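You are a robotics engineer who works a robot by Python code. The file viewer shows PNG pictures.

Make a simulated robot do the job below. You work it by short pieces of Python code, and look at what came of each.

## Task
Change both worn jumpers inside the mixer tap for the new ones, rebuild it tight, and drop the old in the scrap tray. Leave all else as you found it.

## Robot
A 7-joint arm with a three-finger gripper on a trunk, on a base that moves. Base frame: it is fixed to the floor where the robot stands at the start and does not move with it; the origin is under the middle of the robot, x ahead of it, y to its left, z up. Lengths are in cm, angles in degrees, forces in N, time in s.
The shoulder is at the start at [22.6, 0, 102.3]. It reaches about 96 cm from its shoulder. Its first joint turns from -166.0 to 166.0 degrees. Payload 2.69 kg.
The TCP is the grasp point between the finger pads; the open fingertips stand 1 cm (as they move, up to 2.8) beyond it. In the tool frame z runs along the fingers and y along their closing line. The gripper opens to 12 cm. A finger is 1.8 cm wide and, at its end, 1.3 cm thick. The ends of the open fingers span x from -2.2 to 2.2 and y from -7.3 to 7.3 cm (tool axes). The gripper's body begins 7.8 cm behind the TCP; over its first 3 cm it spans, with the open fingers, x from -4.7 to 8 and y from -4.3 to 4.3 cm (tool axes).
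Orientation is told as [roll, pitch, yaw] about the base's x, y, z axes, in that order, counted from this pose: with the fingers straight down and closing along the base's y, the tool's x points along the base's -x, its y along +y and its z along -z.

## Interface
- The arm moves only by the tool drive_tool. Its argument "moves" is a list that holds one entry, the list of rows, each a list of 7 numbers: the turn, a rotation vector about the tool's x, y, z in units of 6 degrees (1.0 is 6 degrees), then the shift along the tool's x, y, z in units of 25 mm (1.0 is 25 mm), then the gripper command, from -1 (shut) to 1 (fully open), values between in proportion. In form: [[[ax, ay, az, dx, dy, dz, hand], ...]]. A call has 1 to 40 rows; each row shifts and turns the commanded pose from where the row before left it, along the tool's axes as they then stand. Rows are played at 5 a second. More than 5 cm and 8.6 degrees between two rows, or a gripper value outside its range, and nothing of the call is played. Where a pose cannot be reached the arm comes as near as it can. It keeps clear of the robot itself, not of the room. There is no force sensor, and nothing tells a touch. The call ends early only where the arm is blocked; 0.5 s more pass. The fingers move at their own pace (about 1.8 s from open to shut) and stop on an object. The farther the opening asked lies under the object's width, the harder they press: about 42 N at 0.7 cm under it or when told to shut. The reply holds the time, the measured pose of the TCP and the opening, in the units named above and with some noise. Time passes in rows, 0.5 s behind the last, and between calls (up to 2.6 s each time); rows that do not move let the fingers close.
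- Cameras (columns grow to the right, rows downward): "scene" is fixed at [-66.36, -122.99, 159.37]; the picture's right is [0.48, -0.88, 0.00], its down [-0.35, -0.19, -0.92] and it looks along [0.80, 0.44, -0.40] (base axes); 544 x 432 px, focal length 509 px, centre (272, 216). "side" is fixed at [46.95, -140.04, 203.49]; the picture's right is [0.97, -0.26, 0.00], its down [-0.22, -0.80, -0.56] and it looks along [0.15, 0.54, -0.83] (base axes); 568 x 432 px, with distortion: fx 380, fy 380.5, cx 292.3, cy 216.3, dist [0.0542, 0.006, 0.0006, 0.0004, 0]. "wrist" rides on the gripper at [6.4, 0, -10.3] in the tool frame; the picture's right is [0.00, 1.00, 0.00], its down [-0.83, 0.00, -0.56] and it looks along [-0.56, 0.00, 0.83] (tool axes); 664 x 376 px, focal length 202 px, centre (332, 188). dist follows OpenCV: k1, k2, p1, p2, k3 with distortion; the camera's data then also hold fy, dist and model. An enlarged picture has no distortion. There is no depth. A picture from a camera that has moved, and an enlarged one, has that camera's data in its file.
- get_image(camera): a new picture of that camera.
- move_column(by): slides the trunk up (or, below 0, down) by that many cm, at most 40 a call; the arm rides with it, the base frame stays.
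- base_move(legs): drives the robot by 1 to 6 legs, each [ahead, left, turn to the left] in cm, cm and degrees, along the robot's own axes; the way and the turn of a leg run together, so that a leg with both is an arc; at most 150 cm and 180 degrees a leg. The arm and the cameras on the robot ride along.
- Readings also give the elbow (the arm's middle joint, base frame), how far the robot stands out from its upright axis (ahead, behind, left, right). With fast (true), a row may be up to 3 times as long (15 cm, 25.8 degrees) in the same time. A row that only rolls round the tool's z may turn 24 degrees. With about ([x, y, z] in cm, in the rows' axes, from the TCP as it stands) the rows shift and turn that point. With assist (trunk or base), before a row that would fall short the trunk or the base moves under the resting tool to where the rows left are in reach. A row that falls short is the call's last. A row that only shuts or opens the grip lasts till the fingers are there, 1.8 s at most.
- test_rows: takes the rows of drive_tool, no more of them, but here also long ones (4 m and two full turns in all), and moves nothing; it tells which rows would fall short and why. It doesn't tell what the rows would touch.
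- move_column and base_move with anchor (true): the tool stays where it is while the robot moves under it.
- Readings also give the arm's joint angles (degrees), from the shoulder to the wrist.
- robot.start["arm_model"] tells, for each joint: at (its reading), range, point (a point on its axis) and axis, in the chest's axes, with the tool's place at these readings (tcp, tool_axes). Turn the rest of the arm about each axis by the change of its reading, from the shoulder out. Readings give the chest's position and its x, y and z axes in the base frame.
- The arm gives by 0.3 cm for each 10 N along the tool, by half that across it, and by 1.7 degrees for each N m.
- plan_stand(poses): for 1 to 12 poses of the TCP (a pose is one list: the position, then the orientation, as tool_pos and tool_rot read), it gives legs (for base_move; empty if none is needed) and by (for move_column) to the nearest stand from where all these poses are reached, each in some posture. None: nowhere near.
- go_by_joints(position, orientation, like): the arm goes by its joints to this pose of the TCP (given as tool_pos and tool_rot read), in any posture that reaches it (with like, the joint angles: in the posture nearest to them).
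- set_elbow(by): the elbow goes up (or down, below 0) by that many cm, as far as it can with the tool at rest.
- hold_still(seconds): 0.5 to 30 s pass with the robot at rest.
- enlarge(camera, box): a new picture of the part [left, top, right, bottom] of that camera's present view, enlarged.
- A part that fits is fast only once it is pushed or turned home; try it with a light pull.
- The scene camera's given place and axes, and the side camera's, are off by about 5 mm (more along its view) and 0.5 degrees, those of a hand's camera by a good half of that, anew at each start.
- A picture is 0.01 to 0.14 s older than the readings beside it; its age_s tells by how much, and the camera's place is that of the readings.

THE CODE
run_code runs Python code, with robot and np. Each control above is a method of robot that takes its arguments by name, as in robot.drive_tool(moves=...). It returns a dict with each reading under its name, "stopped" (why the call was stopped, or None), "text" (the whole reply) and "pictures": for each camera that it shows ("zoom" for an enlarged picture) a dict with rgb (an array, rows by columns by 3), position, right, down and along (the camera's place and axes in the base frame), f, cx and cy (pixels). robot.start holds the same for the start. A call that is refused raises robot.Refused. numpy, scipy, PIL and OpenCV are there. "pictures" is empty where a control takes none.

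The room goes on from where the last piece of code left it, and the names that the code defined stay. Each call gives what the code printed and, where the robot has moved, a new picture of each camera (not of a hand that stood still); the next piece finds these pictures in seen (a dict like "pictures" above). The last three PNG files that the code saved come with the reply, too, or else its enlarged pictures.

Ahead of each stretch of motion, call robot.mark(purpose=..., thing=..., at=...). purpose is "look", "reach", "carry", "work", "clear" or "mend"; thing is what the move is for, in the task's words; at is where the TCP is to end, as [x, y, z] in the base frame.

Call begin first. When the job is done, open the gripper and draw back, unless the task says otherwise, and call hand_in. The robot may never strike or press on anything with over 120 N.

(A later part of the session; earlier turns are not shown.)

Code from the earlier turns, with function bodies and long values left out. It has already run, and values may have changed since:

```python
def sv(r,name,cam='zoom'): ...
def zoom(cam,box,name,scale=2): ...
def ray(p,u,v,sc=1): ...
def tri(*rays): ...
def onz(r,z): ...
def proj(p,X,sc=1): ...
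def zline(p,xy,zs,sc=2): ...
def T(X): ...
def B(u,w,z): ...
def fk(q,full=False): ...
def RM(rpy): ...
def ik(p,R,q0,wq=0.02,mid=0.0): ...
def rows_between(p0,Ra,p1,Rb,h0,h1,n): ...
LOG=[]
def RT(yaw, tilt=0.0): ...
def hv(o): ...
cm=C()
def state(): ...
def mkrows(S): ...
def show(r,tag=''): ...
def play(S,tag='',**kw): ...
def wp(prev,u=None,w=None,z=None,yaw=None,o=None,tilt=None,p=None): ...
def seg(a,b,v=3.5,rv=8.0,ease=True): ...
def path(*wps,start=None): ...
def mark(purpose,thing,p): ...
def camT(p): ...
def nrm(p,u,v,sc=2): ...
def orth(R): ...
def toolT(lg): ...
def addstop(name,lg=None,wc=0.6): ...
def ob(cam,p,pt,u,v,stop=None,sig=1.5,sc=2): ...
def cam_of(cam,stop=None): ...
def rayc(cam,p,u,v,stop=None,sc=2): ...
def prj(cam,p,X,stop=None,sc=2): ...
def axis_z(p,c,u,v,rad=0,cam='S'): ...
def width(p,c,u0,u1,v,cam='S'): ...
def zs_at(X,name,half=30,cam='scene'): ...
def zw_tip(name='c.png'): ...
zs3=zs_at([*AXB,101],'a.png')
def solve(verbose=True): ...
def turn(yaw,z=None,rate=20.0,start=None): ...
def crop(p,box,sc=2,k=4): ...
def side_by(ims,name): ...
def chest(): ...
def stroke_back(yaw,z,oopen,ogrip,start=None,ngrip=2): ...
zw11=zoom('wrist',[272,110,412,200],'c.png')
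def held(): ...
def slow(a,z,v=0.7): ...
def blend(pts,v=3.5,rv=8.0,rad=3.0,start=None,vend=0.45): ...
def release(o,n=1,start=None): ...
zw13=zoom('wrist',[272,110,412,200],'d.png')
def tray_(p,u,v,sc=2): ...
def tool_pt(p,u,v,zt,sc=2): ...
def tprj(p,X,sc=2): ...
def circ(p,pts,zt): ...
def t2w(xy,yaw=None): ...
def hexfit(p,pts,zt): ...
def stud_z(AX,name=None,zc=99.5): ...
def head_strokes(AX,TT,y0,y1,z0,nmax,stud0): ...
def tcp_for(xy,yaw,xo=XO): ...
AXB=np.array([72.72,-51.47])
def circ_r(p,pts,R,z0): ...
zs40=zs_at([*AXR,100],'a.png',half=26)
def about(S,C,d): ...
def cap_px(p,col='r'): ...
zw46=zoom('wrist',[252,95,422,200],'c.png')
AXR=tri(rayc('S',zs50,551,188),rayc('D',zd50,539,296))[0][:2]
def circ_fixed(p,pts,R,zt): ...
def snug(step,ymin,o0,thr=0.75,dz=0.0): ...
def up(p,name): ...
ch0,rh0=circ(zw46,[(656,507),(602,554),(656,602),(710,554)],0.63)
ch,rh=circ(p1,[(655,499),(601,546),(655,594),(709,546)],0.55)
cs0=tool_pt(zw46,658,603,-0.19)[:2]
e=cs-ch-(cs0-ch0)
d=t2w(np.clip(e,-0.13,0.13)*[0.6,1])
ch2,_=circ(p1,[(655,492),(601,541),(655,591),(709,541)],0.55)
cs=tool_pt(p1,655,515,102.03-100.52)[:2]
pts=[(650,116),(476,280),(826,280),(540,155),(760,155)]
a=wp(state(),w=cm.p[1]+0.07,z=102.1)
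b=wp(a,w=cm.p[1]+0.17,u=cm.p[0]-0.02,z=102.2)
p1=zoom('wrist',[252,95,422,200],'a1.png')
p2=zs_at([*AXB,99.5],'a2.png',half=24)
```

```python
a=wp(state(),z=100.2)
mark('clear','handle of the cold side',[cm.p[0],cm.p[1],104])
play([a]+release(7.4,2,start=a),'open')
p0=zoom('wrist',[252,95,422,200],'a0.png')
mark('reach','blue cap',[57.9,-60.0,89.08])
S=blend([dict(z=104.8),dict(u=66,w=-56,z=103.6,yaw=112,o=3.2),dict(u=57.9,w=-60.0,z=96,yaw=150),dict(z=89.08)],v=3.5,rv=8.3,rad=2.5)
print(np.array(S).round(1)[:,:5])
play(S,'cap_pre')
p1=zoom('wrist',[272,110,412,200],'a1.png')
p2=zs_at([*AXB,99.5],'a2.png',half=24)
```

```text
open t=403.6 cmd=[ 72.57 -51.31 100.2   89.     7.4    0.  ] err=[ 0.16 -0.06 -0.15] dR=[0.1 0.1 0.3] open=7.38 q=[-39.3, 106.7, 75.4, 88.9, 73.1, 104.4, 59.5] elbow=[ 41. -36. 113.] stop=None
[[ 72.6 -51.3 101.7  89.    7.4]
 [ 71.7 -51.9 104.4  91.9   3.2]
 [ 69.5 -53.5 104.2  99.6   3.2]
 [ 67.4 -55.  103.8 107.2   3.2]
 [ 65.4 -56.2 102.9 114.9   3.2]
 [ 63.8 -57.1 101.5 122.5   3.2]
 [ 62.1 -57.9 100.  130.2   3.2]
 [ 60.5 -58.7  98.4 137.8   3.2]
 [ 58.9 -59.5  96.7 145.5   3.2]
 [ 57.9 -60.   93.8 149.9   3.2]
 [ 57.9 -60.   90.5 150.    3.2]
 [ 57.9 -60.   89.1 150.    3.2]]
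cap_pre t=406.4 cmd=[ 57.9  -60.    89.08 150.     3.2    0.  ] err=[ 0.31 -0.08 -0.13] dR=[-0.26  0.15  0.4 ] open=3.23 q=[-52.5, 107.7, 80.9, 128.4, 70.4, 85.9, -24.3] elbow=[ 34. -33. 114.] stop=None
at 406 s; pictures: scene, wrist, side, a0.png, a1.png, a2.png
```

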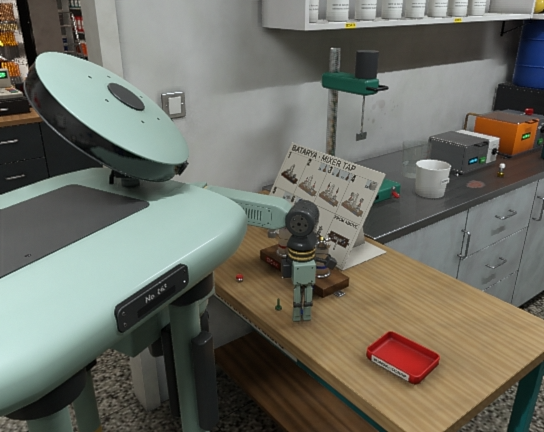

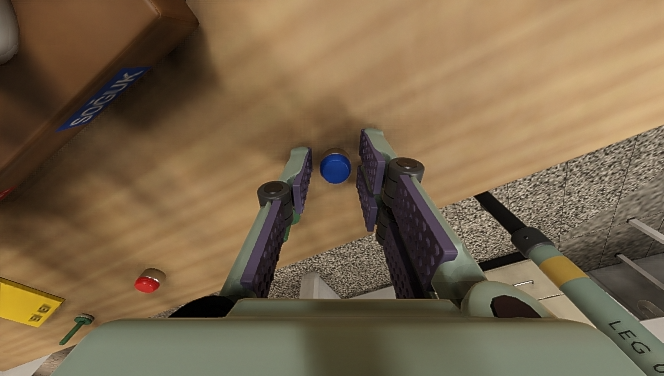

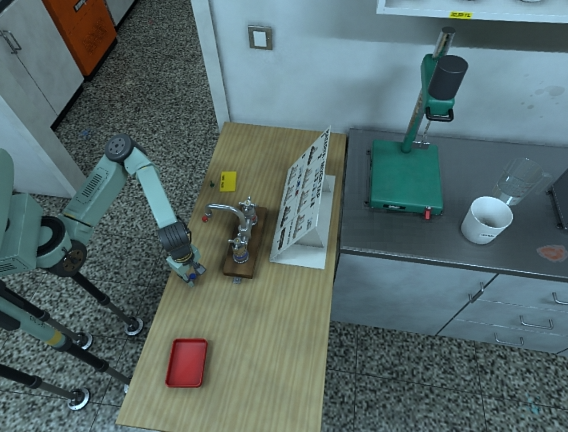

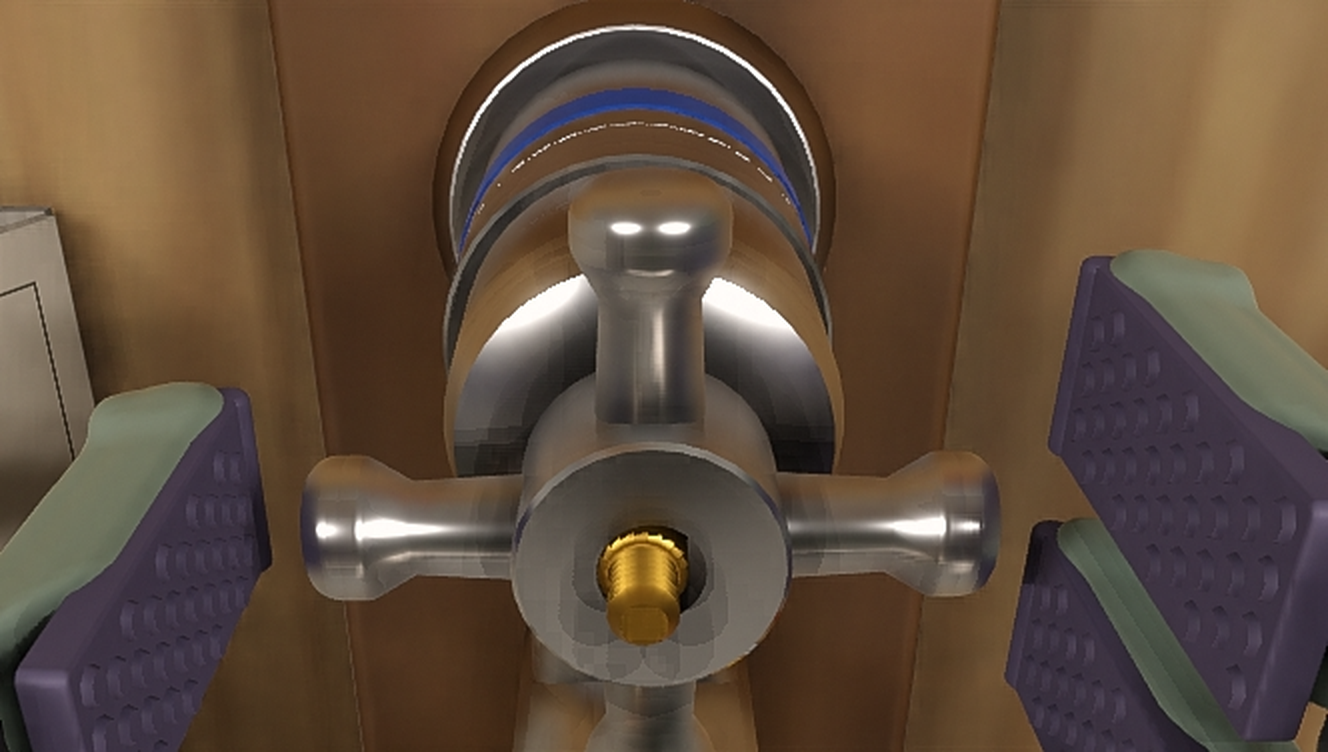

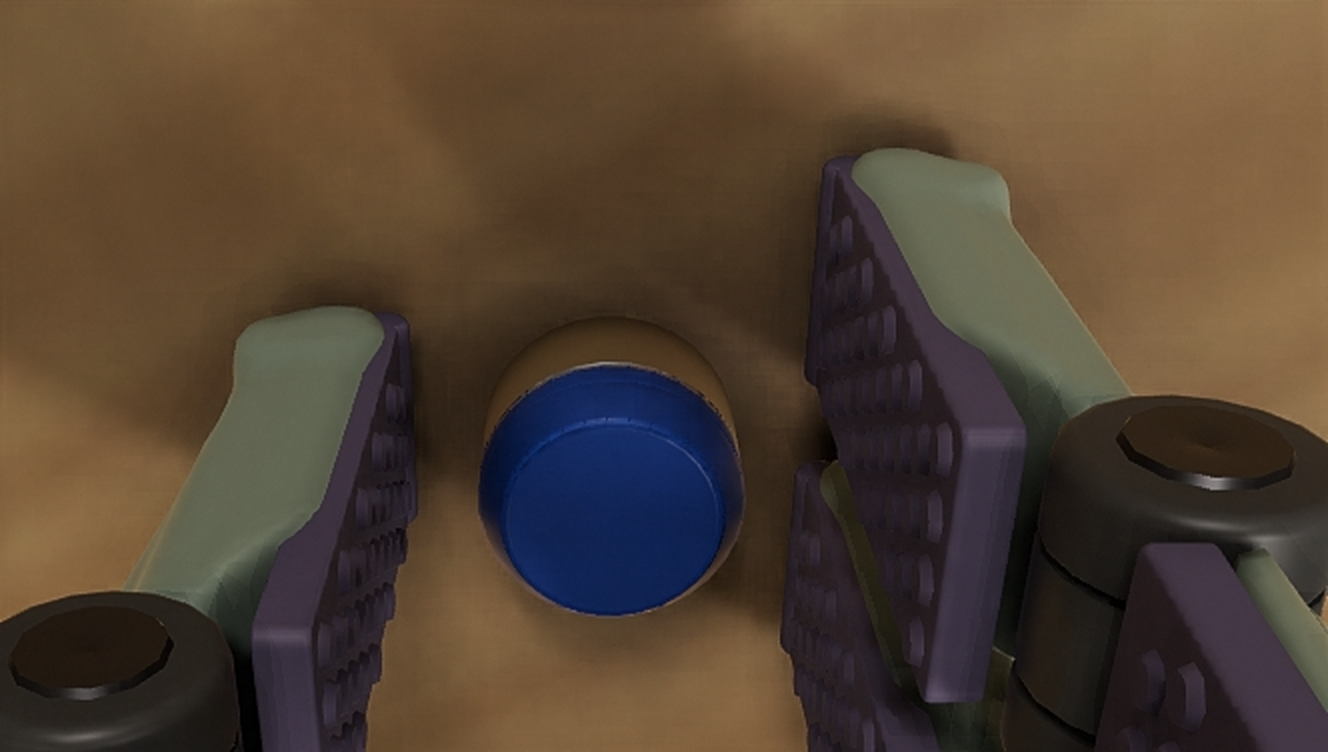

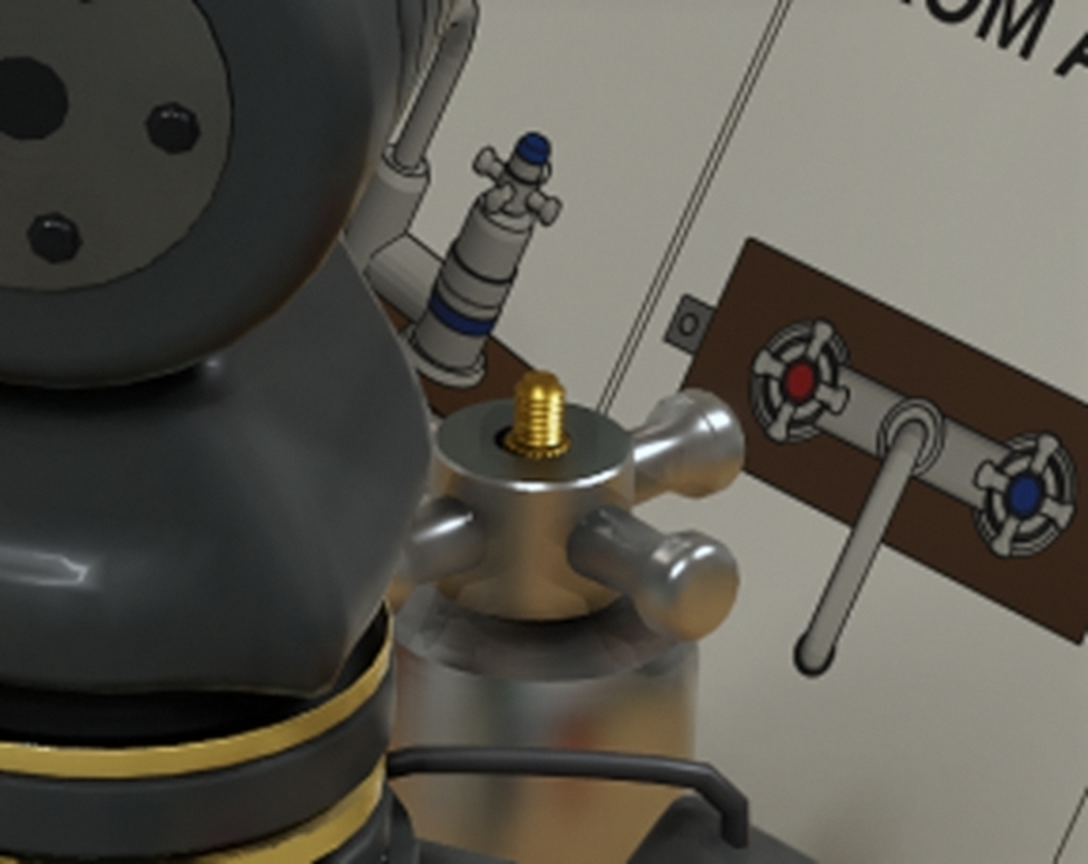

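```python
for nm,p,pts in [('now',p1,[(613,420),(503,517),(613,614),(724,517)]),('ref',zw13,[(609,385),(499,483),(609,581),(719,483)])]:
    print(nm,[ (zt,)+circ(p,pts,zt) for zt in (1.07,1.2)])
up(zw11,'a0.png');print(zw11['cx'],p1['cx'])
```

```text
now [(1.07, array([-0.25,  0.03]), np.float64(0.8537098111573563)), (1.2, array([-0.32,  0.03]), np.float64(0.863432781432762))]
ref [(1.07, array([ 0.05, -0.01]), np.float64(0.8400696024903455)), (1.2, array([-0.02, -0.01]), np.float64(0.8496372233230172))]
290.2 290.2
at 406 s; pictures: a0.png
```

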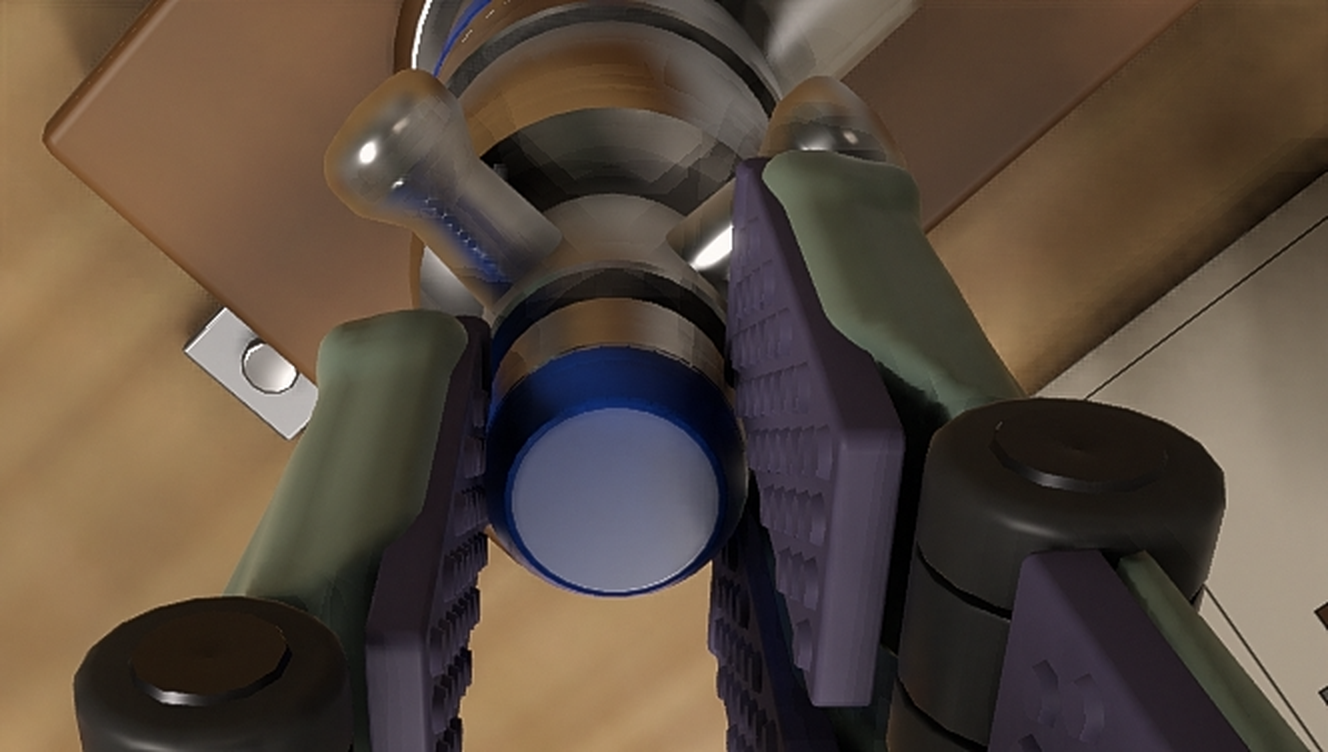

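```python
d=t2w([-0.23,0.0]);a=wp(state(),u=cm.p[0]+d[0],w=cm.p[1]+d[1],z=89.12)
play([a,wp(a,o=1.0),wp(a,o=1.0)],'grip')
p0=zoom('wrist',[272,110,412,200],'a0.png')
assert 1.88<LOG[-1]['o']<2.05
mark('carry','blue cap',[72.62,-51.47,102.8])
S=blend([dict(z=95,yaw=160),dict(u=66,w=-55.5,z=104.7,yaw=200),dict(u=72.62,w=-51.49,z=104.7,yaw=222),dict(z=103.6)],v=3.2,rv=8.3,rad=2.5)
print(np.array(S).round(1)[:,:4])
play(S,'cap_over')
p1=zoom('wrist',[272,110,412,200],'a1.png')
p2=zs_at([*AXB,100.8],'a2.png',half=16)
```

```text
grip t=407.7 cmd=[ 57.7  -59.88  89.12 150.     1.     0.  ] err=[ 0.45 -0.11 -0.09] dR=[-0.17  0.1   0.4 ] open=1.97 q=[-52.8, 107.7, 80.7, 128.8, 70.3, 85.9, -24.3] elbow=[ 34. -33. 114.] stop=None
[[ 57.7 -59.9  90.5 152.3]
 [ 57.8 -59.8  93.5 157.7]
 [ 58.8 -59.3  96.2 165.2]
 [ 60.4 -58.5  98.2 173. ]
 [ 62.  -57.6 100.1 180.9]
 [ 63.7 -56.7 102.  188.8]
 [ 65.4 -55.8 103.8 196.7]
 [ 67.4 -54.7 104.6 204.5]
 [ 69.7 -53.2 104.7 212.4]
 [ 72.1 -51.8 104.6 220.3]
 [ 72.6 -51.5 103.6 222. ]]
cap_over t=410.4 cmd=[ 72.62 -51.49 103.6  222.     1.     0.  ] err=[ 0.36  0.25 -0.04] dR=[-0.01 -0.28  0.2 ] open=1.97 q=[-39.6, 115.1, 79.3, 85.1, 65.5, 101.5, -69.9] elbow=[ 40. -38. 118.] stop=None
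at 410 s; pictures: scene, wrist, side, a0.png, a1.png, a2.png
```

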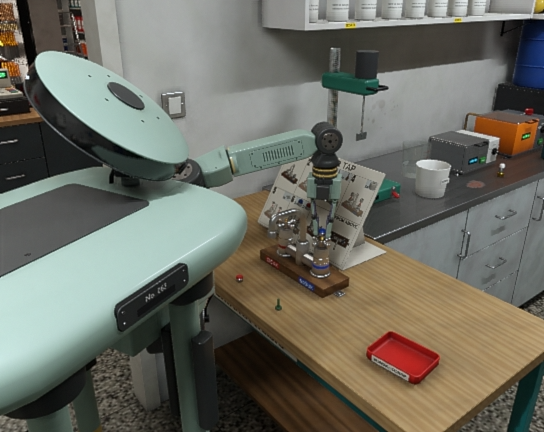

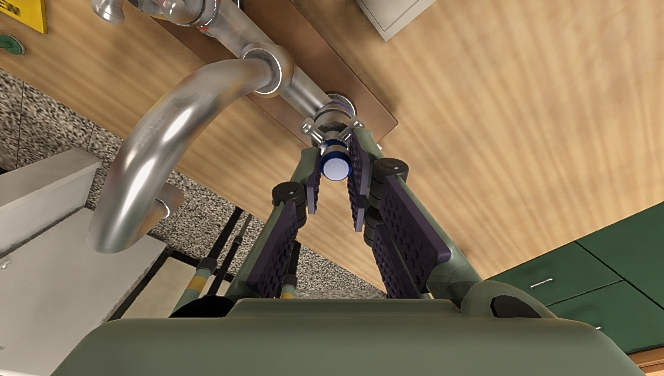

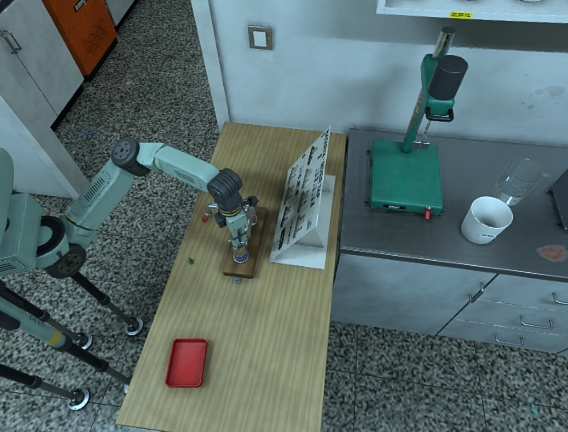

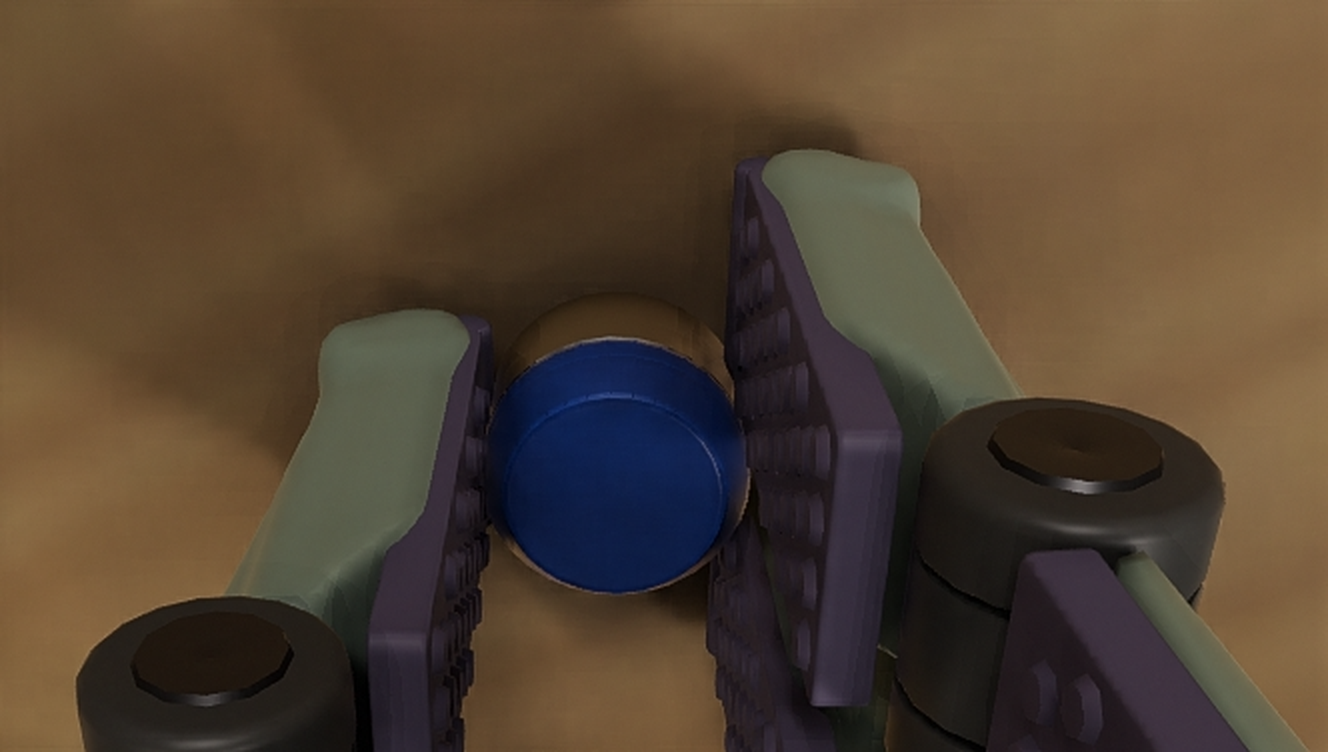

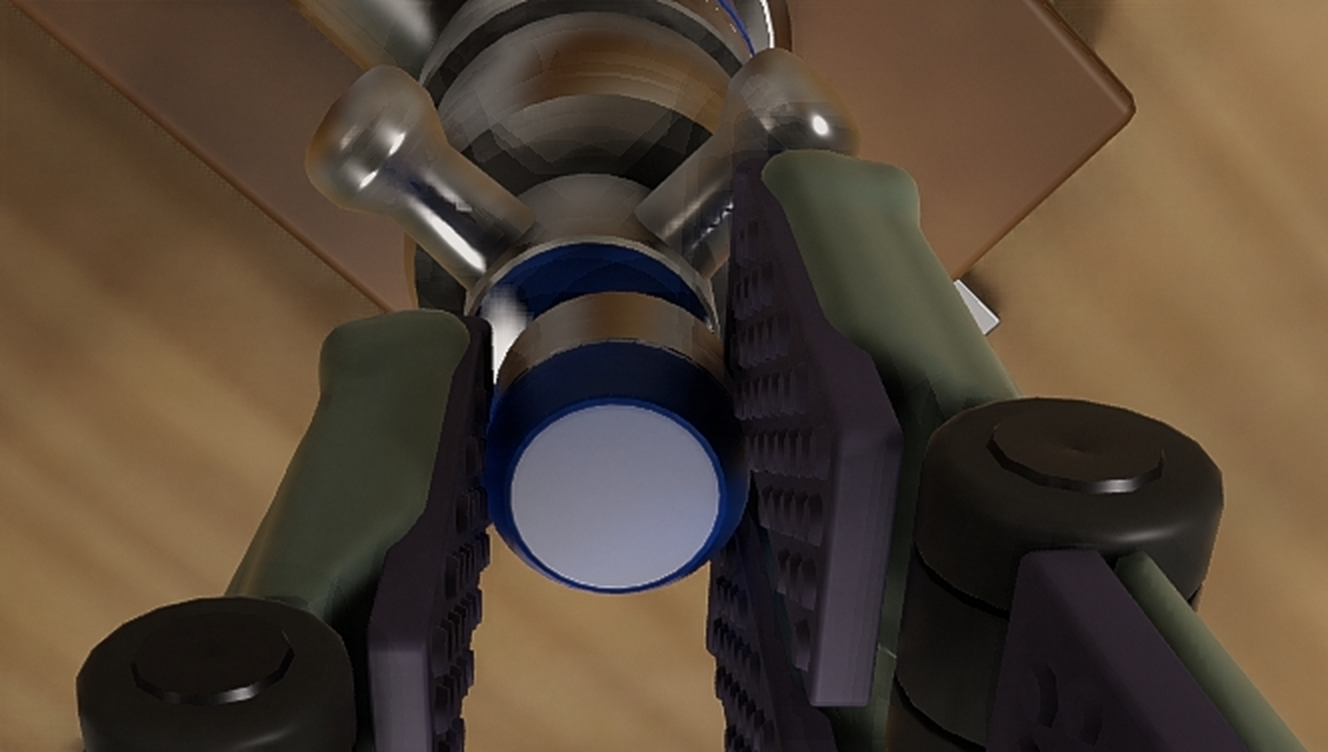

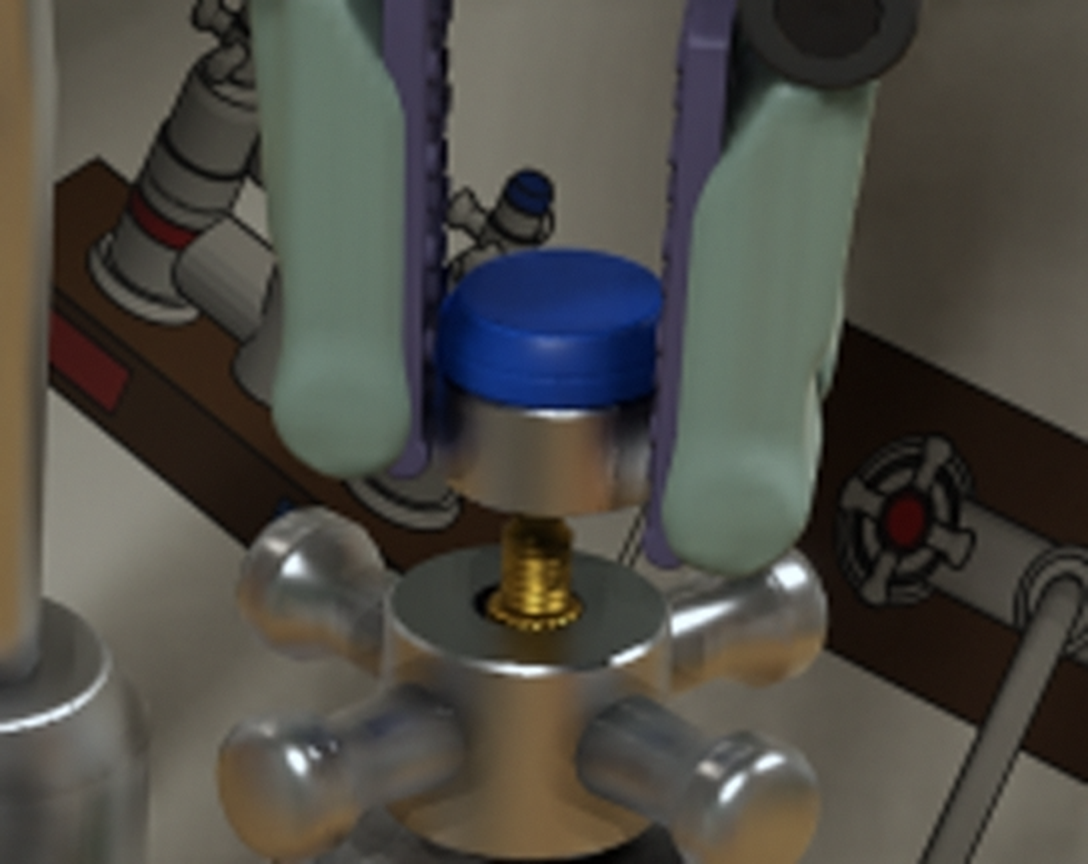

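```python
print('scene cap',width(p2,AXB,433,657,462),'top',axis_z(p2,AXB,561,291),'stud',width(p2,AXB,502,573,565),'hub',width(p2,AXB,385,673,610))
print('cap',circ(p1,[(615,397),(504,494),(615,592),(726,494)],1.17))
hubpts=[(593,236),(467,316),(719,322),(520,258),(670,260)]
print('hub',circ(p1,hubpts,3.86),circ_r(p1,hubpts,1.17,3.86),circ_fixed(p1,hubpts,1.19,3.86))
p4=zoom('wrist',[262,85,412,170],'a1.png')
p3=zs_at([*AXB,100.8],'a2.png',half=14,cam='side')
```

```text
scene cap (np.float64(1.84), np.float64(0.05)) top (np.float64(102.57178417440258), np.float64(0.1213374285153934)) stud (np.float64(0.58), np.float64(0.02)) hub (np.float64(2.37), np.float64(-0.03))
cap (array([-0.1 ,  0.04]), np.float64(0.8545504337865183))
hub (array([-0.2 , -0.12]), np.float64(1.214677345844347)) (array([ 0.03, -0.13]), np.float64(3.3375429477169103)) (array([-0.17, -0.12]), np.float64(0.018))
at 410 s; pictures: a1.png, a2.png
```

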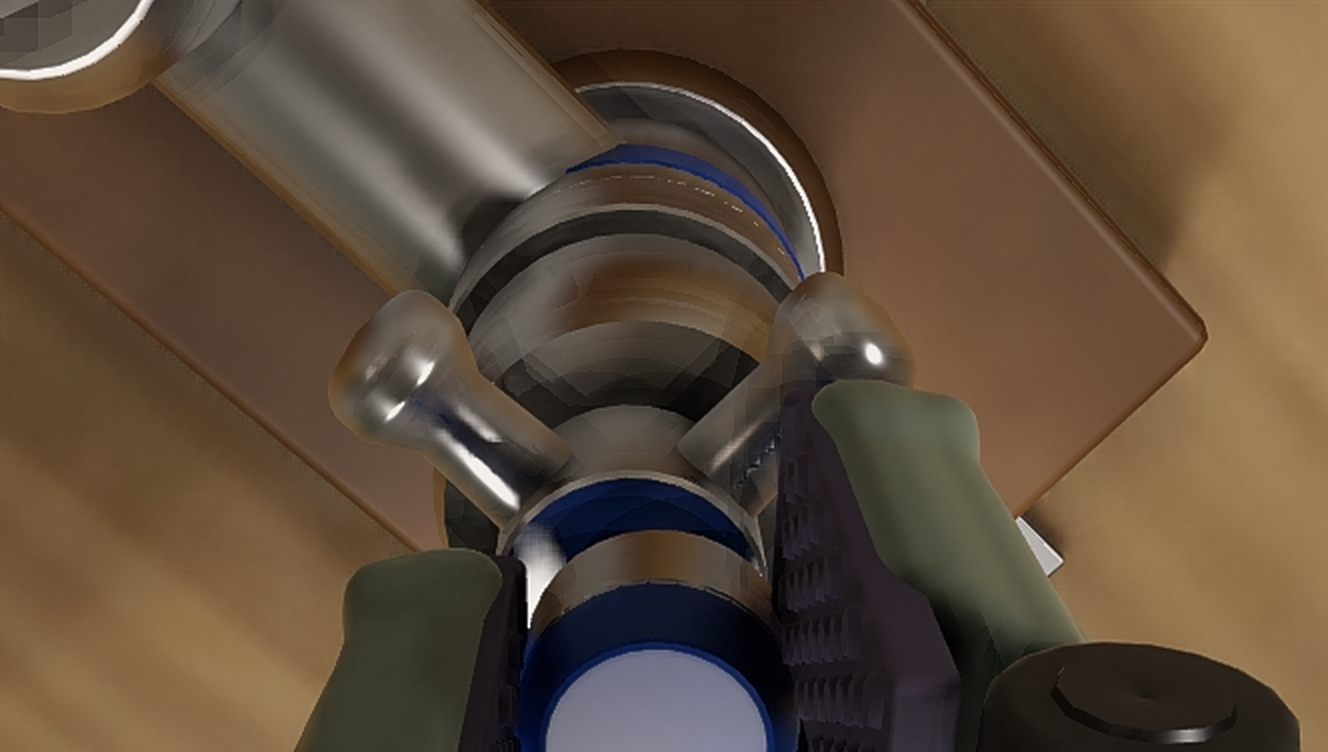

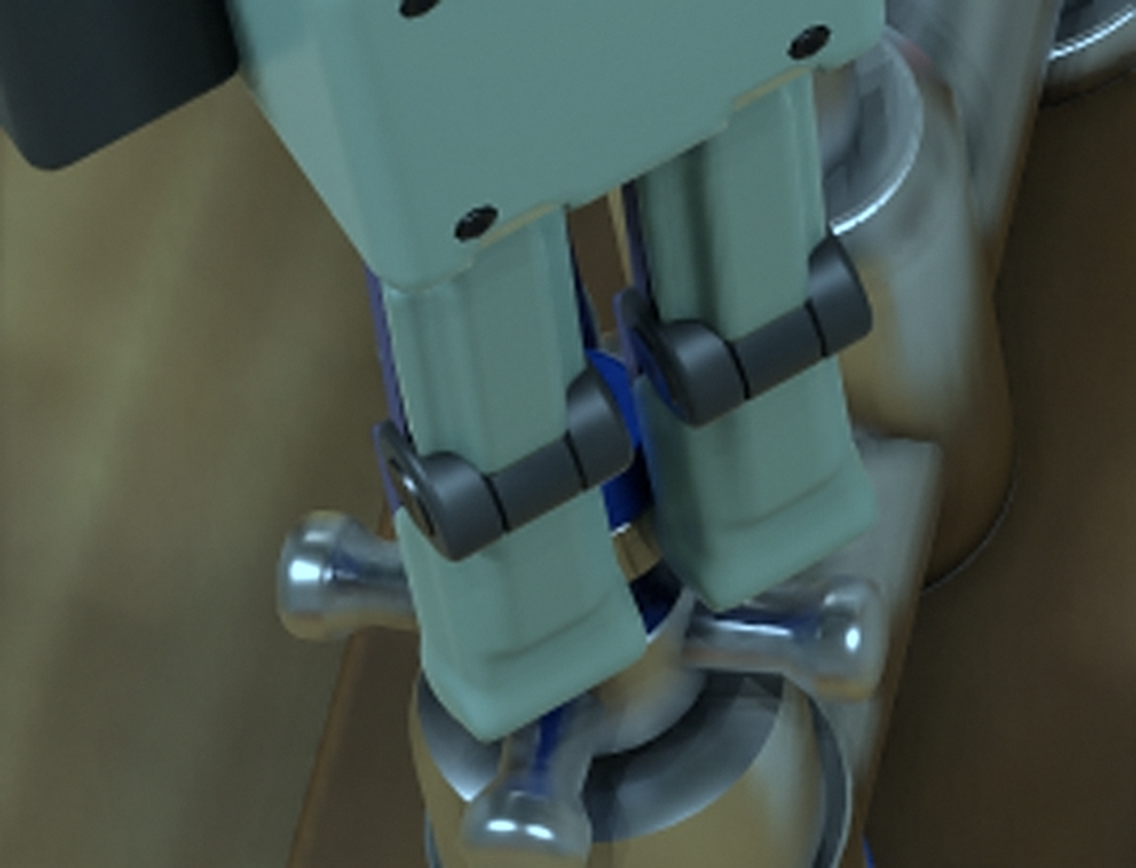

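```python
print('ref cap',circ(zw11,[(615,400),(504,497),(615,594),(726,497)],1.17))
hp=[(612,260),(492,318),(722,322),(545,277),(680,277)]
z11=[l for l in LOG if l['tag']=='unscrew' and abs(l['cmd'][3]-315)<1][-1]['p'][2];print(z11)
print('ref hub',circ_fixed(zw11,hp,1.19,z11-99.7))
bp=[(632,203),(455,305),(530,233),(730,228),(780,272)]
print('body',circ_fixed(p4,bp,2.18,8.74),circ(p4,bp,8.74))
```

```text
ref cap (array([-0.12,  0.04]), np.float64(0.8535444534661134))
102.78
ref hub (array([-0.1, -0. ]), np.float64(0.021))
body (array([-0.11, -0.11]), np.float64(0.017)) (array([-0.08, -0.11]), np.float64(2.156487082541478))
at 410 s; pictures: none, as the robot has not moved
```

```python
d=t2w([-0.03,-0.07]);a=wp(state(),u=cm.p[0]+d[0],w=cm.p[1]+d[1],z=103.45)
play([a]+slow(a,102.95,v=0.25),'enter');chest()
p1=zoom('wrist',[272,110,412,200],'a1.png')
p2=zs_at([*AXB,100.8],'a2.png',half=16)
```

```text
enter t=411.3 cmd=[ 72.55 -51.46 102.95 222.     1.     0.  ] err=[ 0.18  0.15 -0.19] dR=[ 0.28 -0.01  0.1 ] open=1.97 q=[-40.0, 114.6, 79.7, 86.2, 65.8, 100.9, -70.3] elbow=[ 40. -38. 118.] stop=None
  chest [-15.38, -68.39, 102.55] [0.0005, 0.0001, 1.0] fk [ 72.71 -51.33 102.8 ]
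at 411 s; pictures: scene, wrist, side, a1.png, a2.png
```

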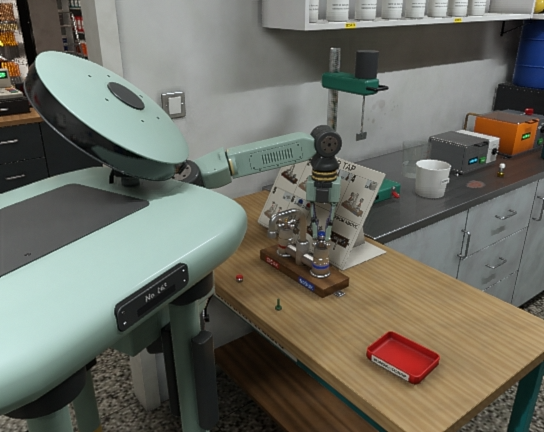

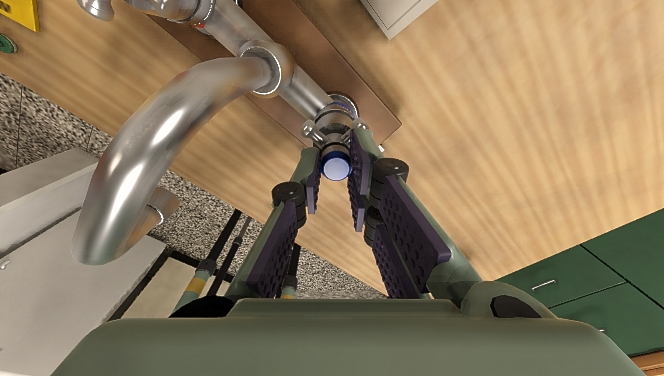

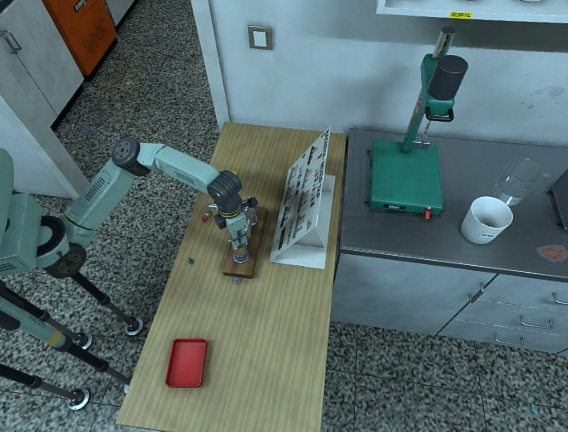

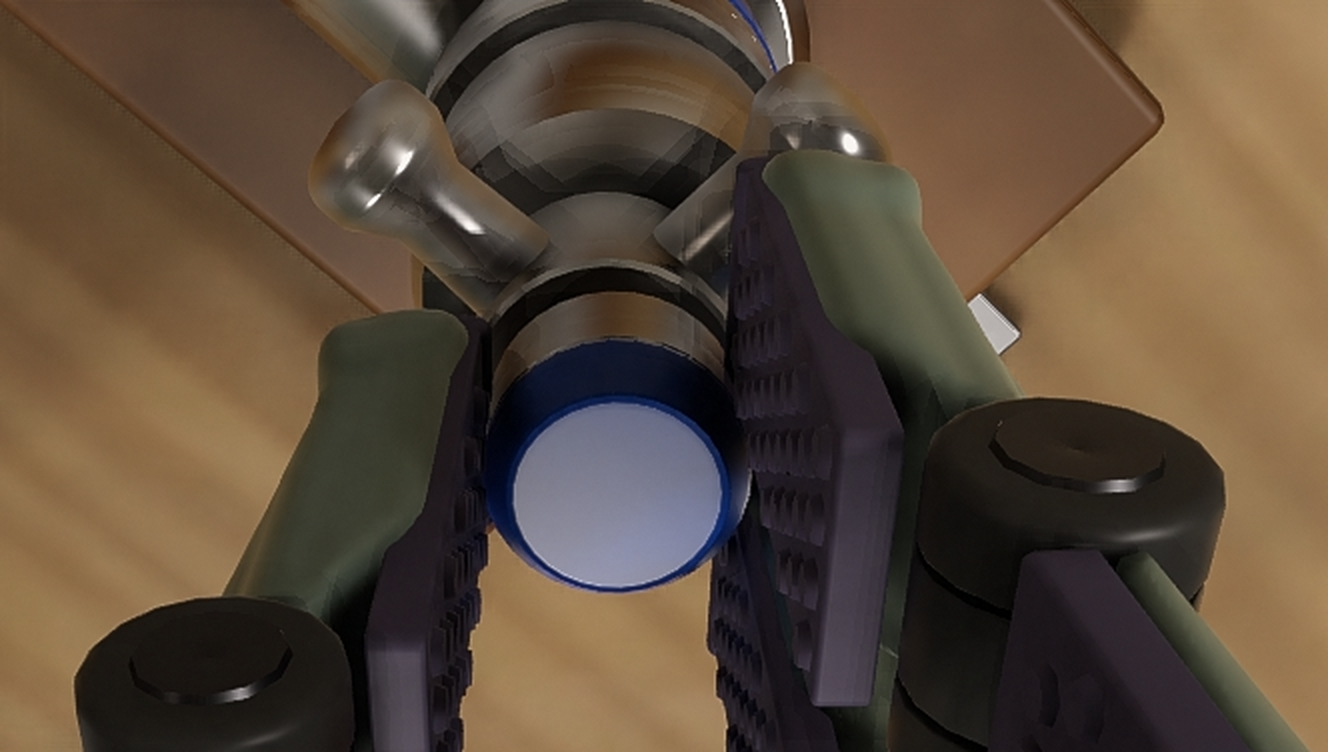

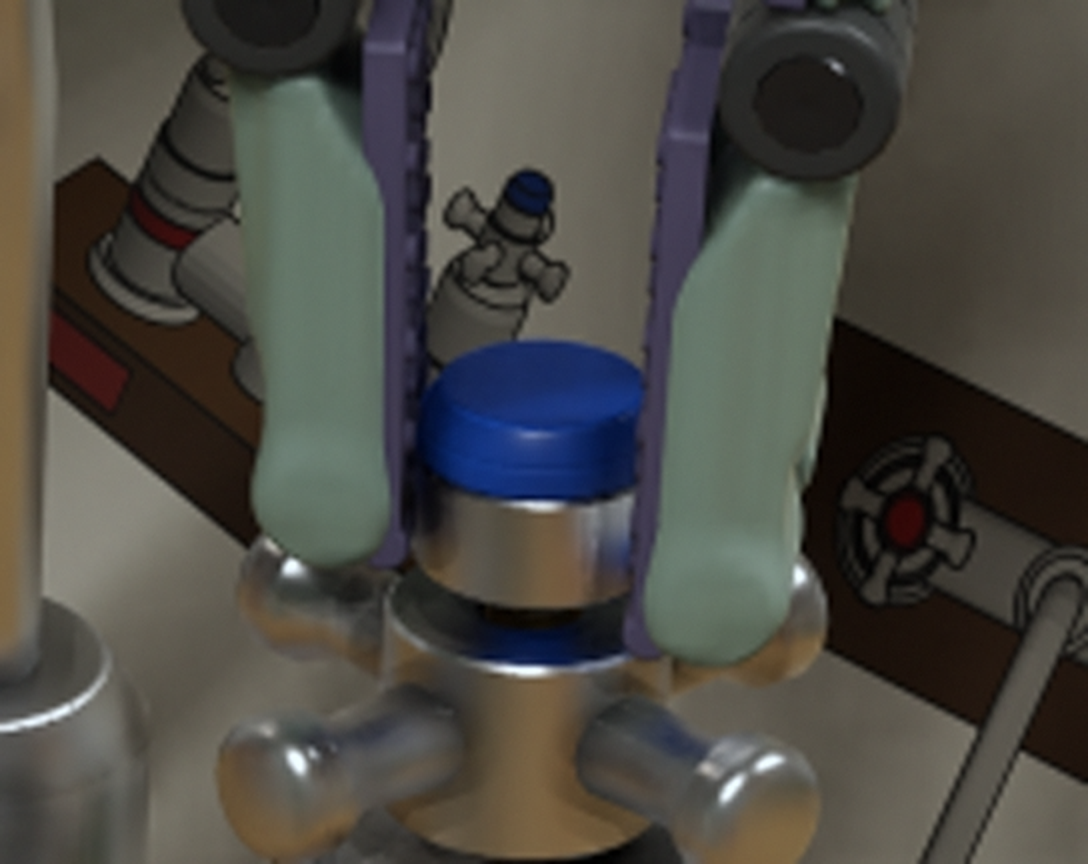

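```python
print('cap top',axis_z(p2,AXB,541,383))
def cap_z(AX,name,col):
    p=zs_at([*AX,100.8],name,half=16)
    from scipy.ndimage import map_coordinates
    zs_=np.arange(103.2,100.5,-0.005);uv=prj('S',p,np.c_[np.tile(AX,(len(zs_),1)),zs_],sc=1)
    im=p['rgb'].astype(float);k=2 if col=='b' else 0
    Y=(im[...,k]-(im.sum(2)-im[...,k])/2)/(im.sum(2)+30)
    v=map_coordinates(Y,[uv[:,1],uv[:,0]],order=1)
    idx=np.where(v>0.25)[0]
    return (round(zs_[idx[0]],3),round(zs_[idx[-1]],3)) if len(idx) else None
print(cap_z(AXB,'tmp.jpg','b'))
mark('work','blue cap: screw on',[72.66,-51.47,102.4])
a=wp(state(),u=72.62,w=-51.47,z=102.75)
S=[a]+turn(-14,z=102.62,start=a)
play(S,'screw');chest()
a=wp(state(),u=72.68,w=-51.47)
S=stroke_back(315,102.70,2.9,1.0,start=a);S+=turn(222,z=102.66,start=S[-1])
play(S,'stroke');chest()
print(cap_z(AXB,'a2.png','b'))
p1=zoom('wrist',[272,110,412,200],'a1.png')
```

```text
cap top (np.float64(101.72988188008341), np.float64(-0.01086106187087941))
(np.float64(102.095), np.float64(100.68))
screw t=414.5 cmd=[ 72.62 -51.47 102.62 -14.     1.     0.  ] err=[0.01 0.02 0.02] dR=[-0.24 -0.15  0.3 ] open=1.97 q=[-37.5, 105.7, 70.6, 86.1, 74.6, 109.3, 162.4] elbow=[ 42. -37. 113.] stop=None
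  chest [-15.45, -68.48, 102.35] [-0.0003, 0.0002, 1.0] fk [ 72.76 -51.57 102.73]
stroke t=420.8 cmd=[ 72.68 -51.47 102.66 222.     1.     0.  ] err=[ 0.06  0.05 -0.23] dR=[0.08 0.21 0.3 ] open=1.97 q=[-38.7, 109.2, 74.8, 86.3, 71.0, 105.7, -72.3] elbow=[ 41. -37. 115.] stop=None
  chest [-15.34, -68.41, 102.61] [0.0, 0.0001, 1.0] fk [ 72.76 -51.35 102.55]
(np.float64(101.975), np.float64(100.56))
at 421 s; pictures: scene, wrist, side, a2.png, a1.png
```

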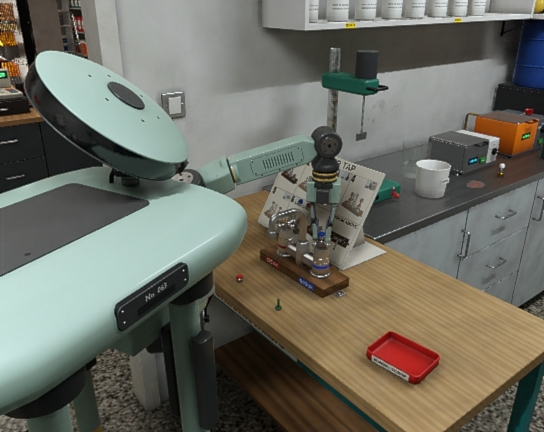

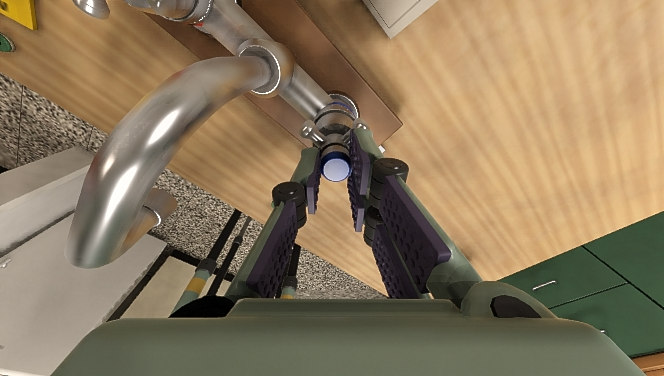

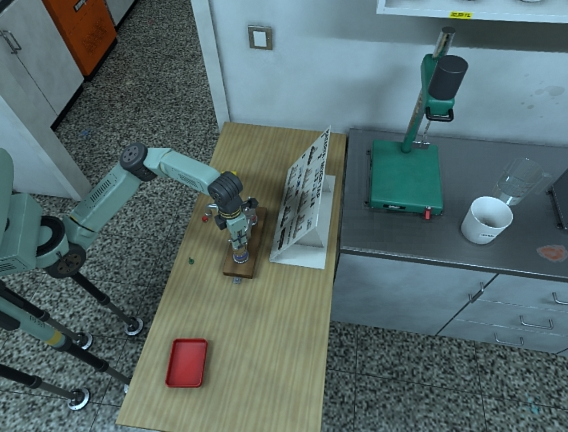

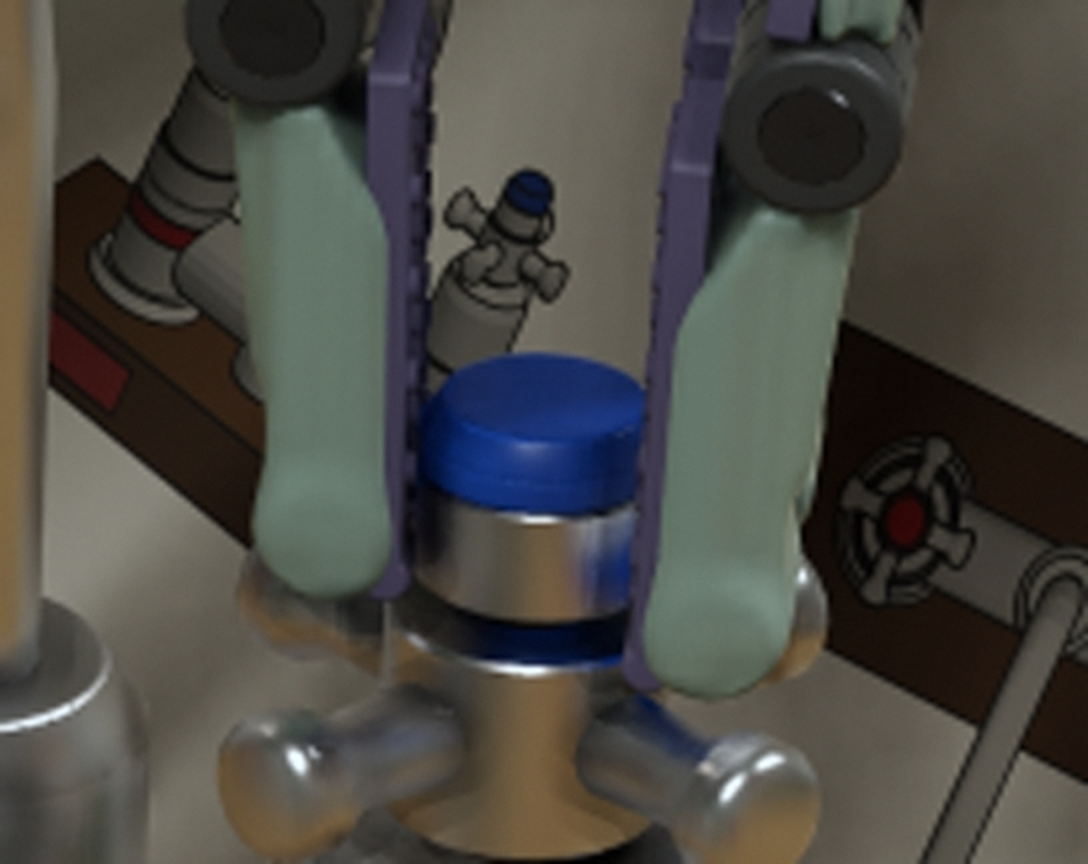

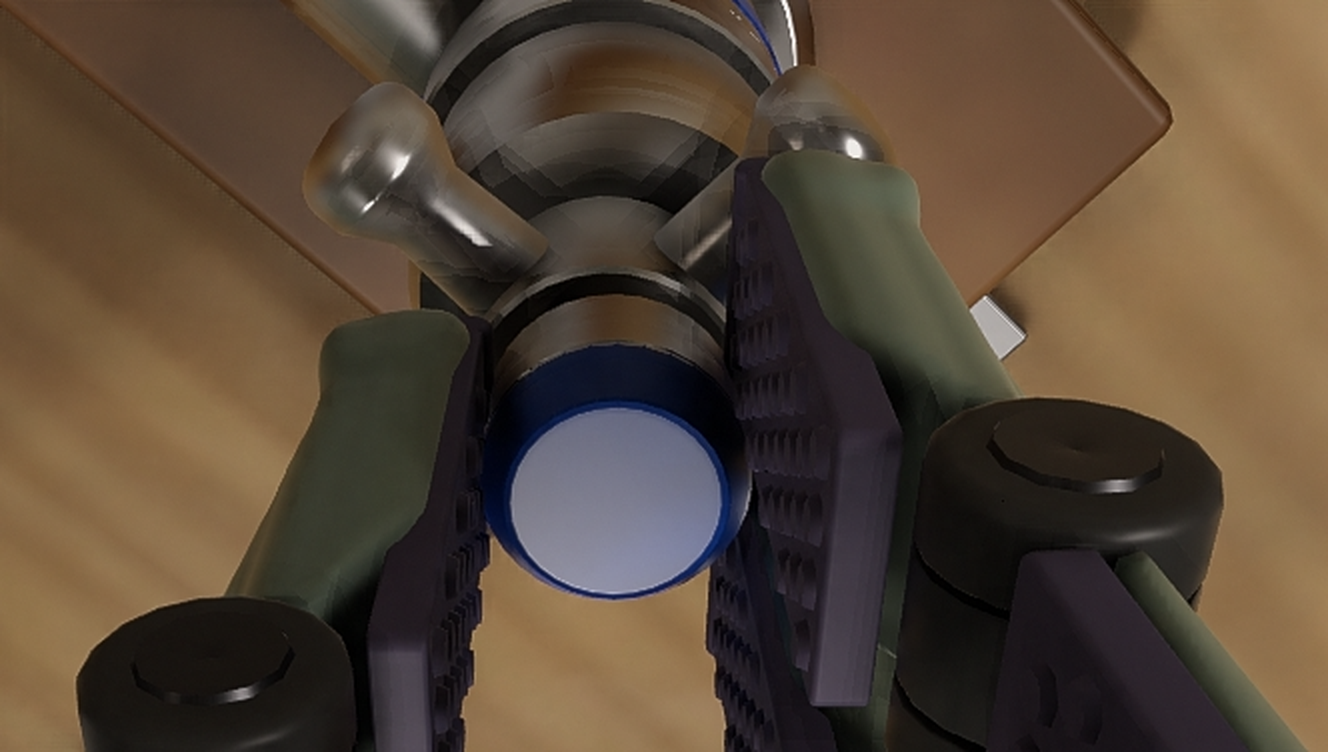

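```python
def cap_zp(p,AX,col):
    from scipy.ndimage import map_coordinates
    zs_=np.arange(102.6,99.9,-0.005);uv=prj('S',p,np.c_[np.tile(AX,(len(zs_),1)),zs_],sc=1)
    im=p['rgb'].astype(float);k=2 if col=='b' else 0
    Y=(im[...,k]-(im.sum(2)-im[...,k])/2)/(im.sum(2)+30)
    v=map_coordinates(Y,[uv[:,1],uv[:,0]],order=1)
    idx=np.where(v>0.25)[0]
    if not len(idx): return None
    j=idx[0]
    while j<len(v)-1 and v[j+1]>0.2: j+=1
    return (float(round(zs_[idx[0]],3)),float(round(zs_[j],3)))
for nm in ['zs3','zs4','zs5','zs6','zs7']:
    try: print(nm,cap_zp(globals()[nm],AXB,'b'))
    except Exception as e: print(nm,e)
print('zs40',cap_zp(zs40,AXR,'r'))
up(zs3,'a0.png');up(zs40,'a1.png')
for i in range(0,16): print(i,LOG[i]['tag'],LOG[i]['cmd'][:5].round(2))
```

```text
zs3 (101.71, 100.255)
zs4 None
zs5 (101.77, 100.9)
zs6 None
zs7 None
zs40 (101.015, 100.305)
0 back [ 33.   36.  106.   10.    4.5]
1 pre [ 68.  -52.3 107.5   0.    4.5]
2 capB_pre [ 72.7  -51.39 102.4  -10.     3.3 ]
3 gripcap [ 72.76 -51.45 102.4  -10.     1.  ]
4 pull [ 72.76 -51.45 102.9  -10.     1.  ]
5 unscrew [ 72.76 -51.45 102.7  140.     1.  ]
6 unscrew [ 72.76 -51.45 102.8  315.     1.  ]
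7 lift? [ 72.76 -51.45 103.2  315.     1.  ]
8 regrip [ 72.76 -51.45 102.45 -14.     1.  ]
9 unscrew [ 72.76 -51.45 102.8  150.     1.  ]
10 unscrew [ 72.76 -51.45 103.05 315.     1.  ]
11 regrip [ 72.76 -51.45 102.55 -14.     1.  ]
12 unscrew [ 72.76 -51.45 103.   130.     1.  ]
13 unscrew [ 72.76 -51.45 103.15 315.     1.  ]
14 regrip [ 72.76 -51.45 102.6  -14.     1.  ]
15 unscrew [ 72.76 -51.45 103.05 120.     1.  ]
at 421 s; pictures: a0.png, a1.png
```

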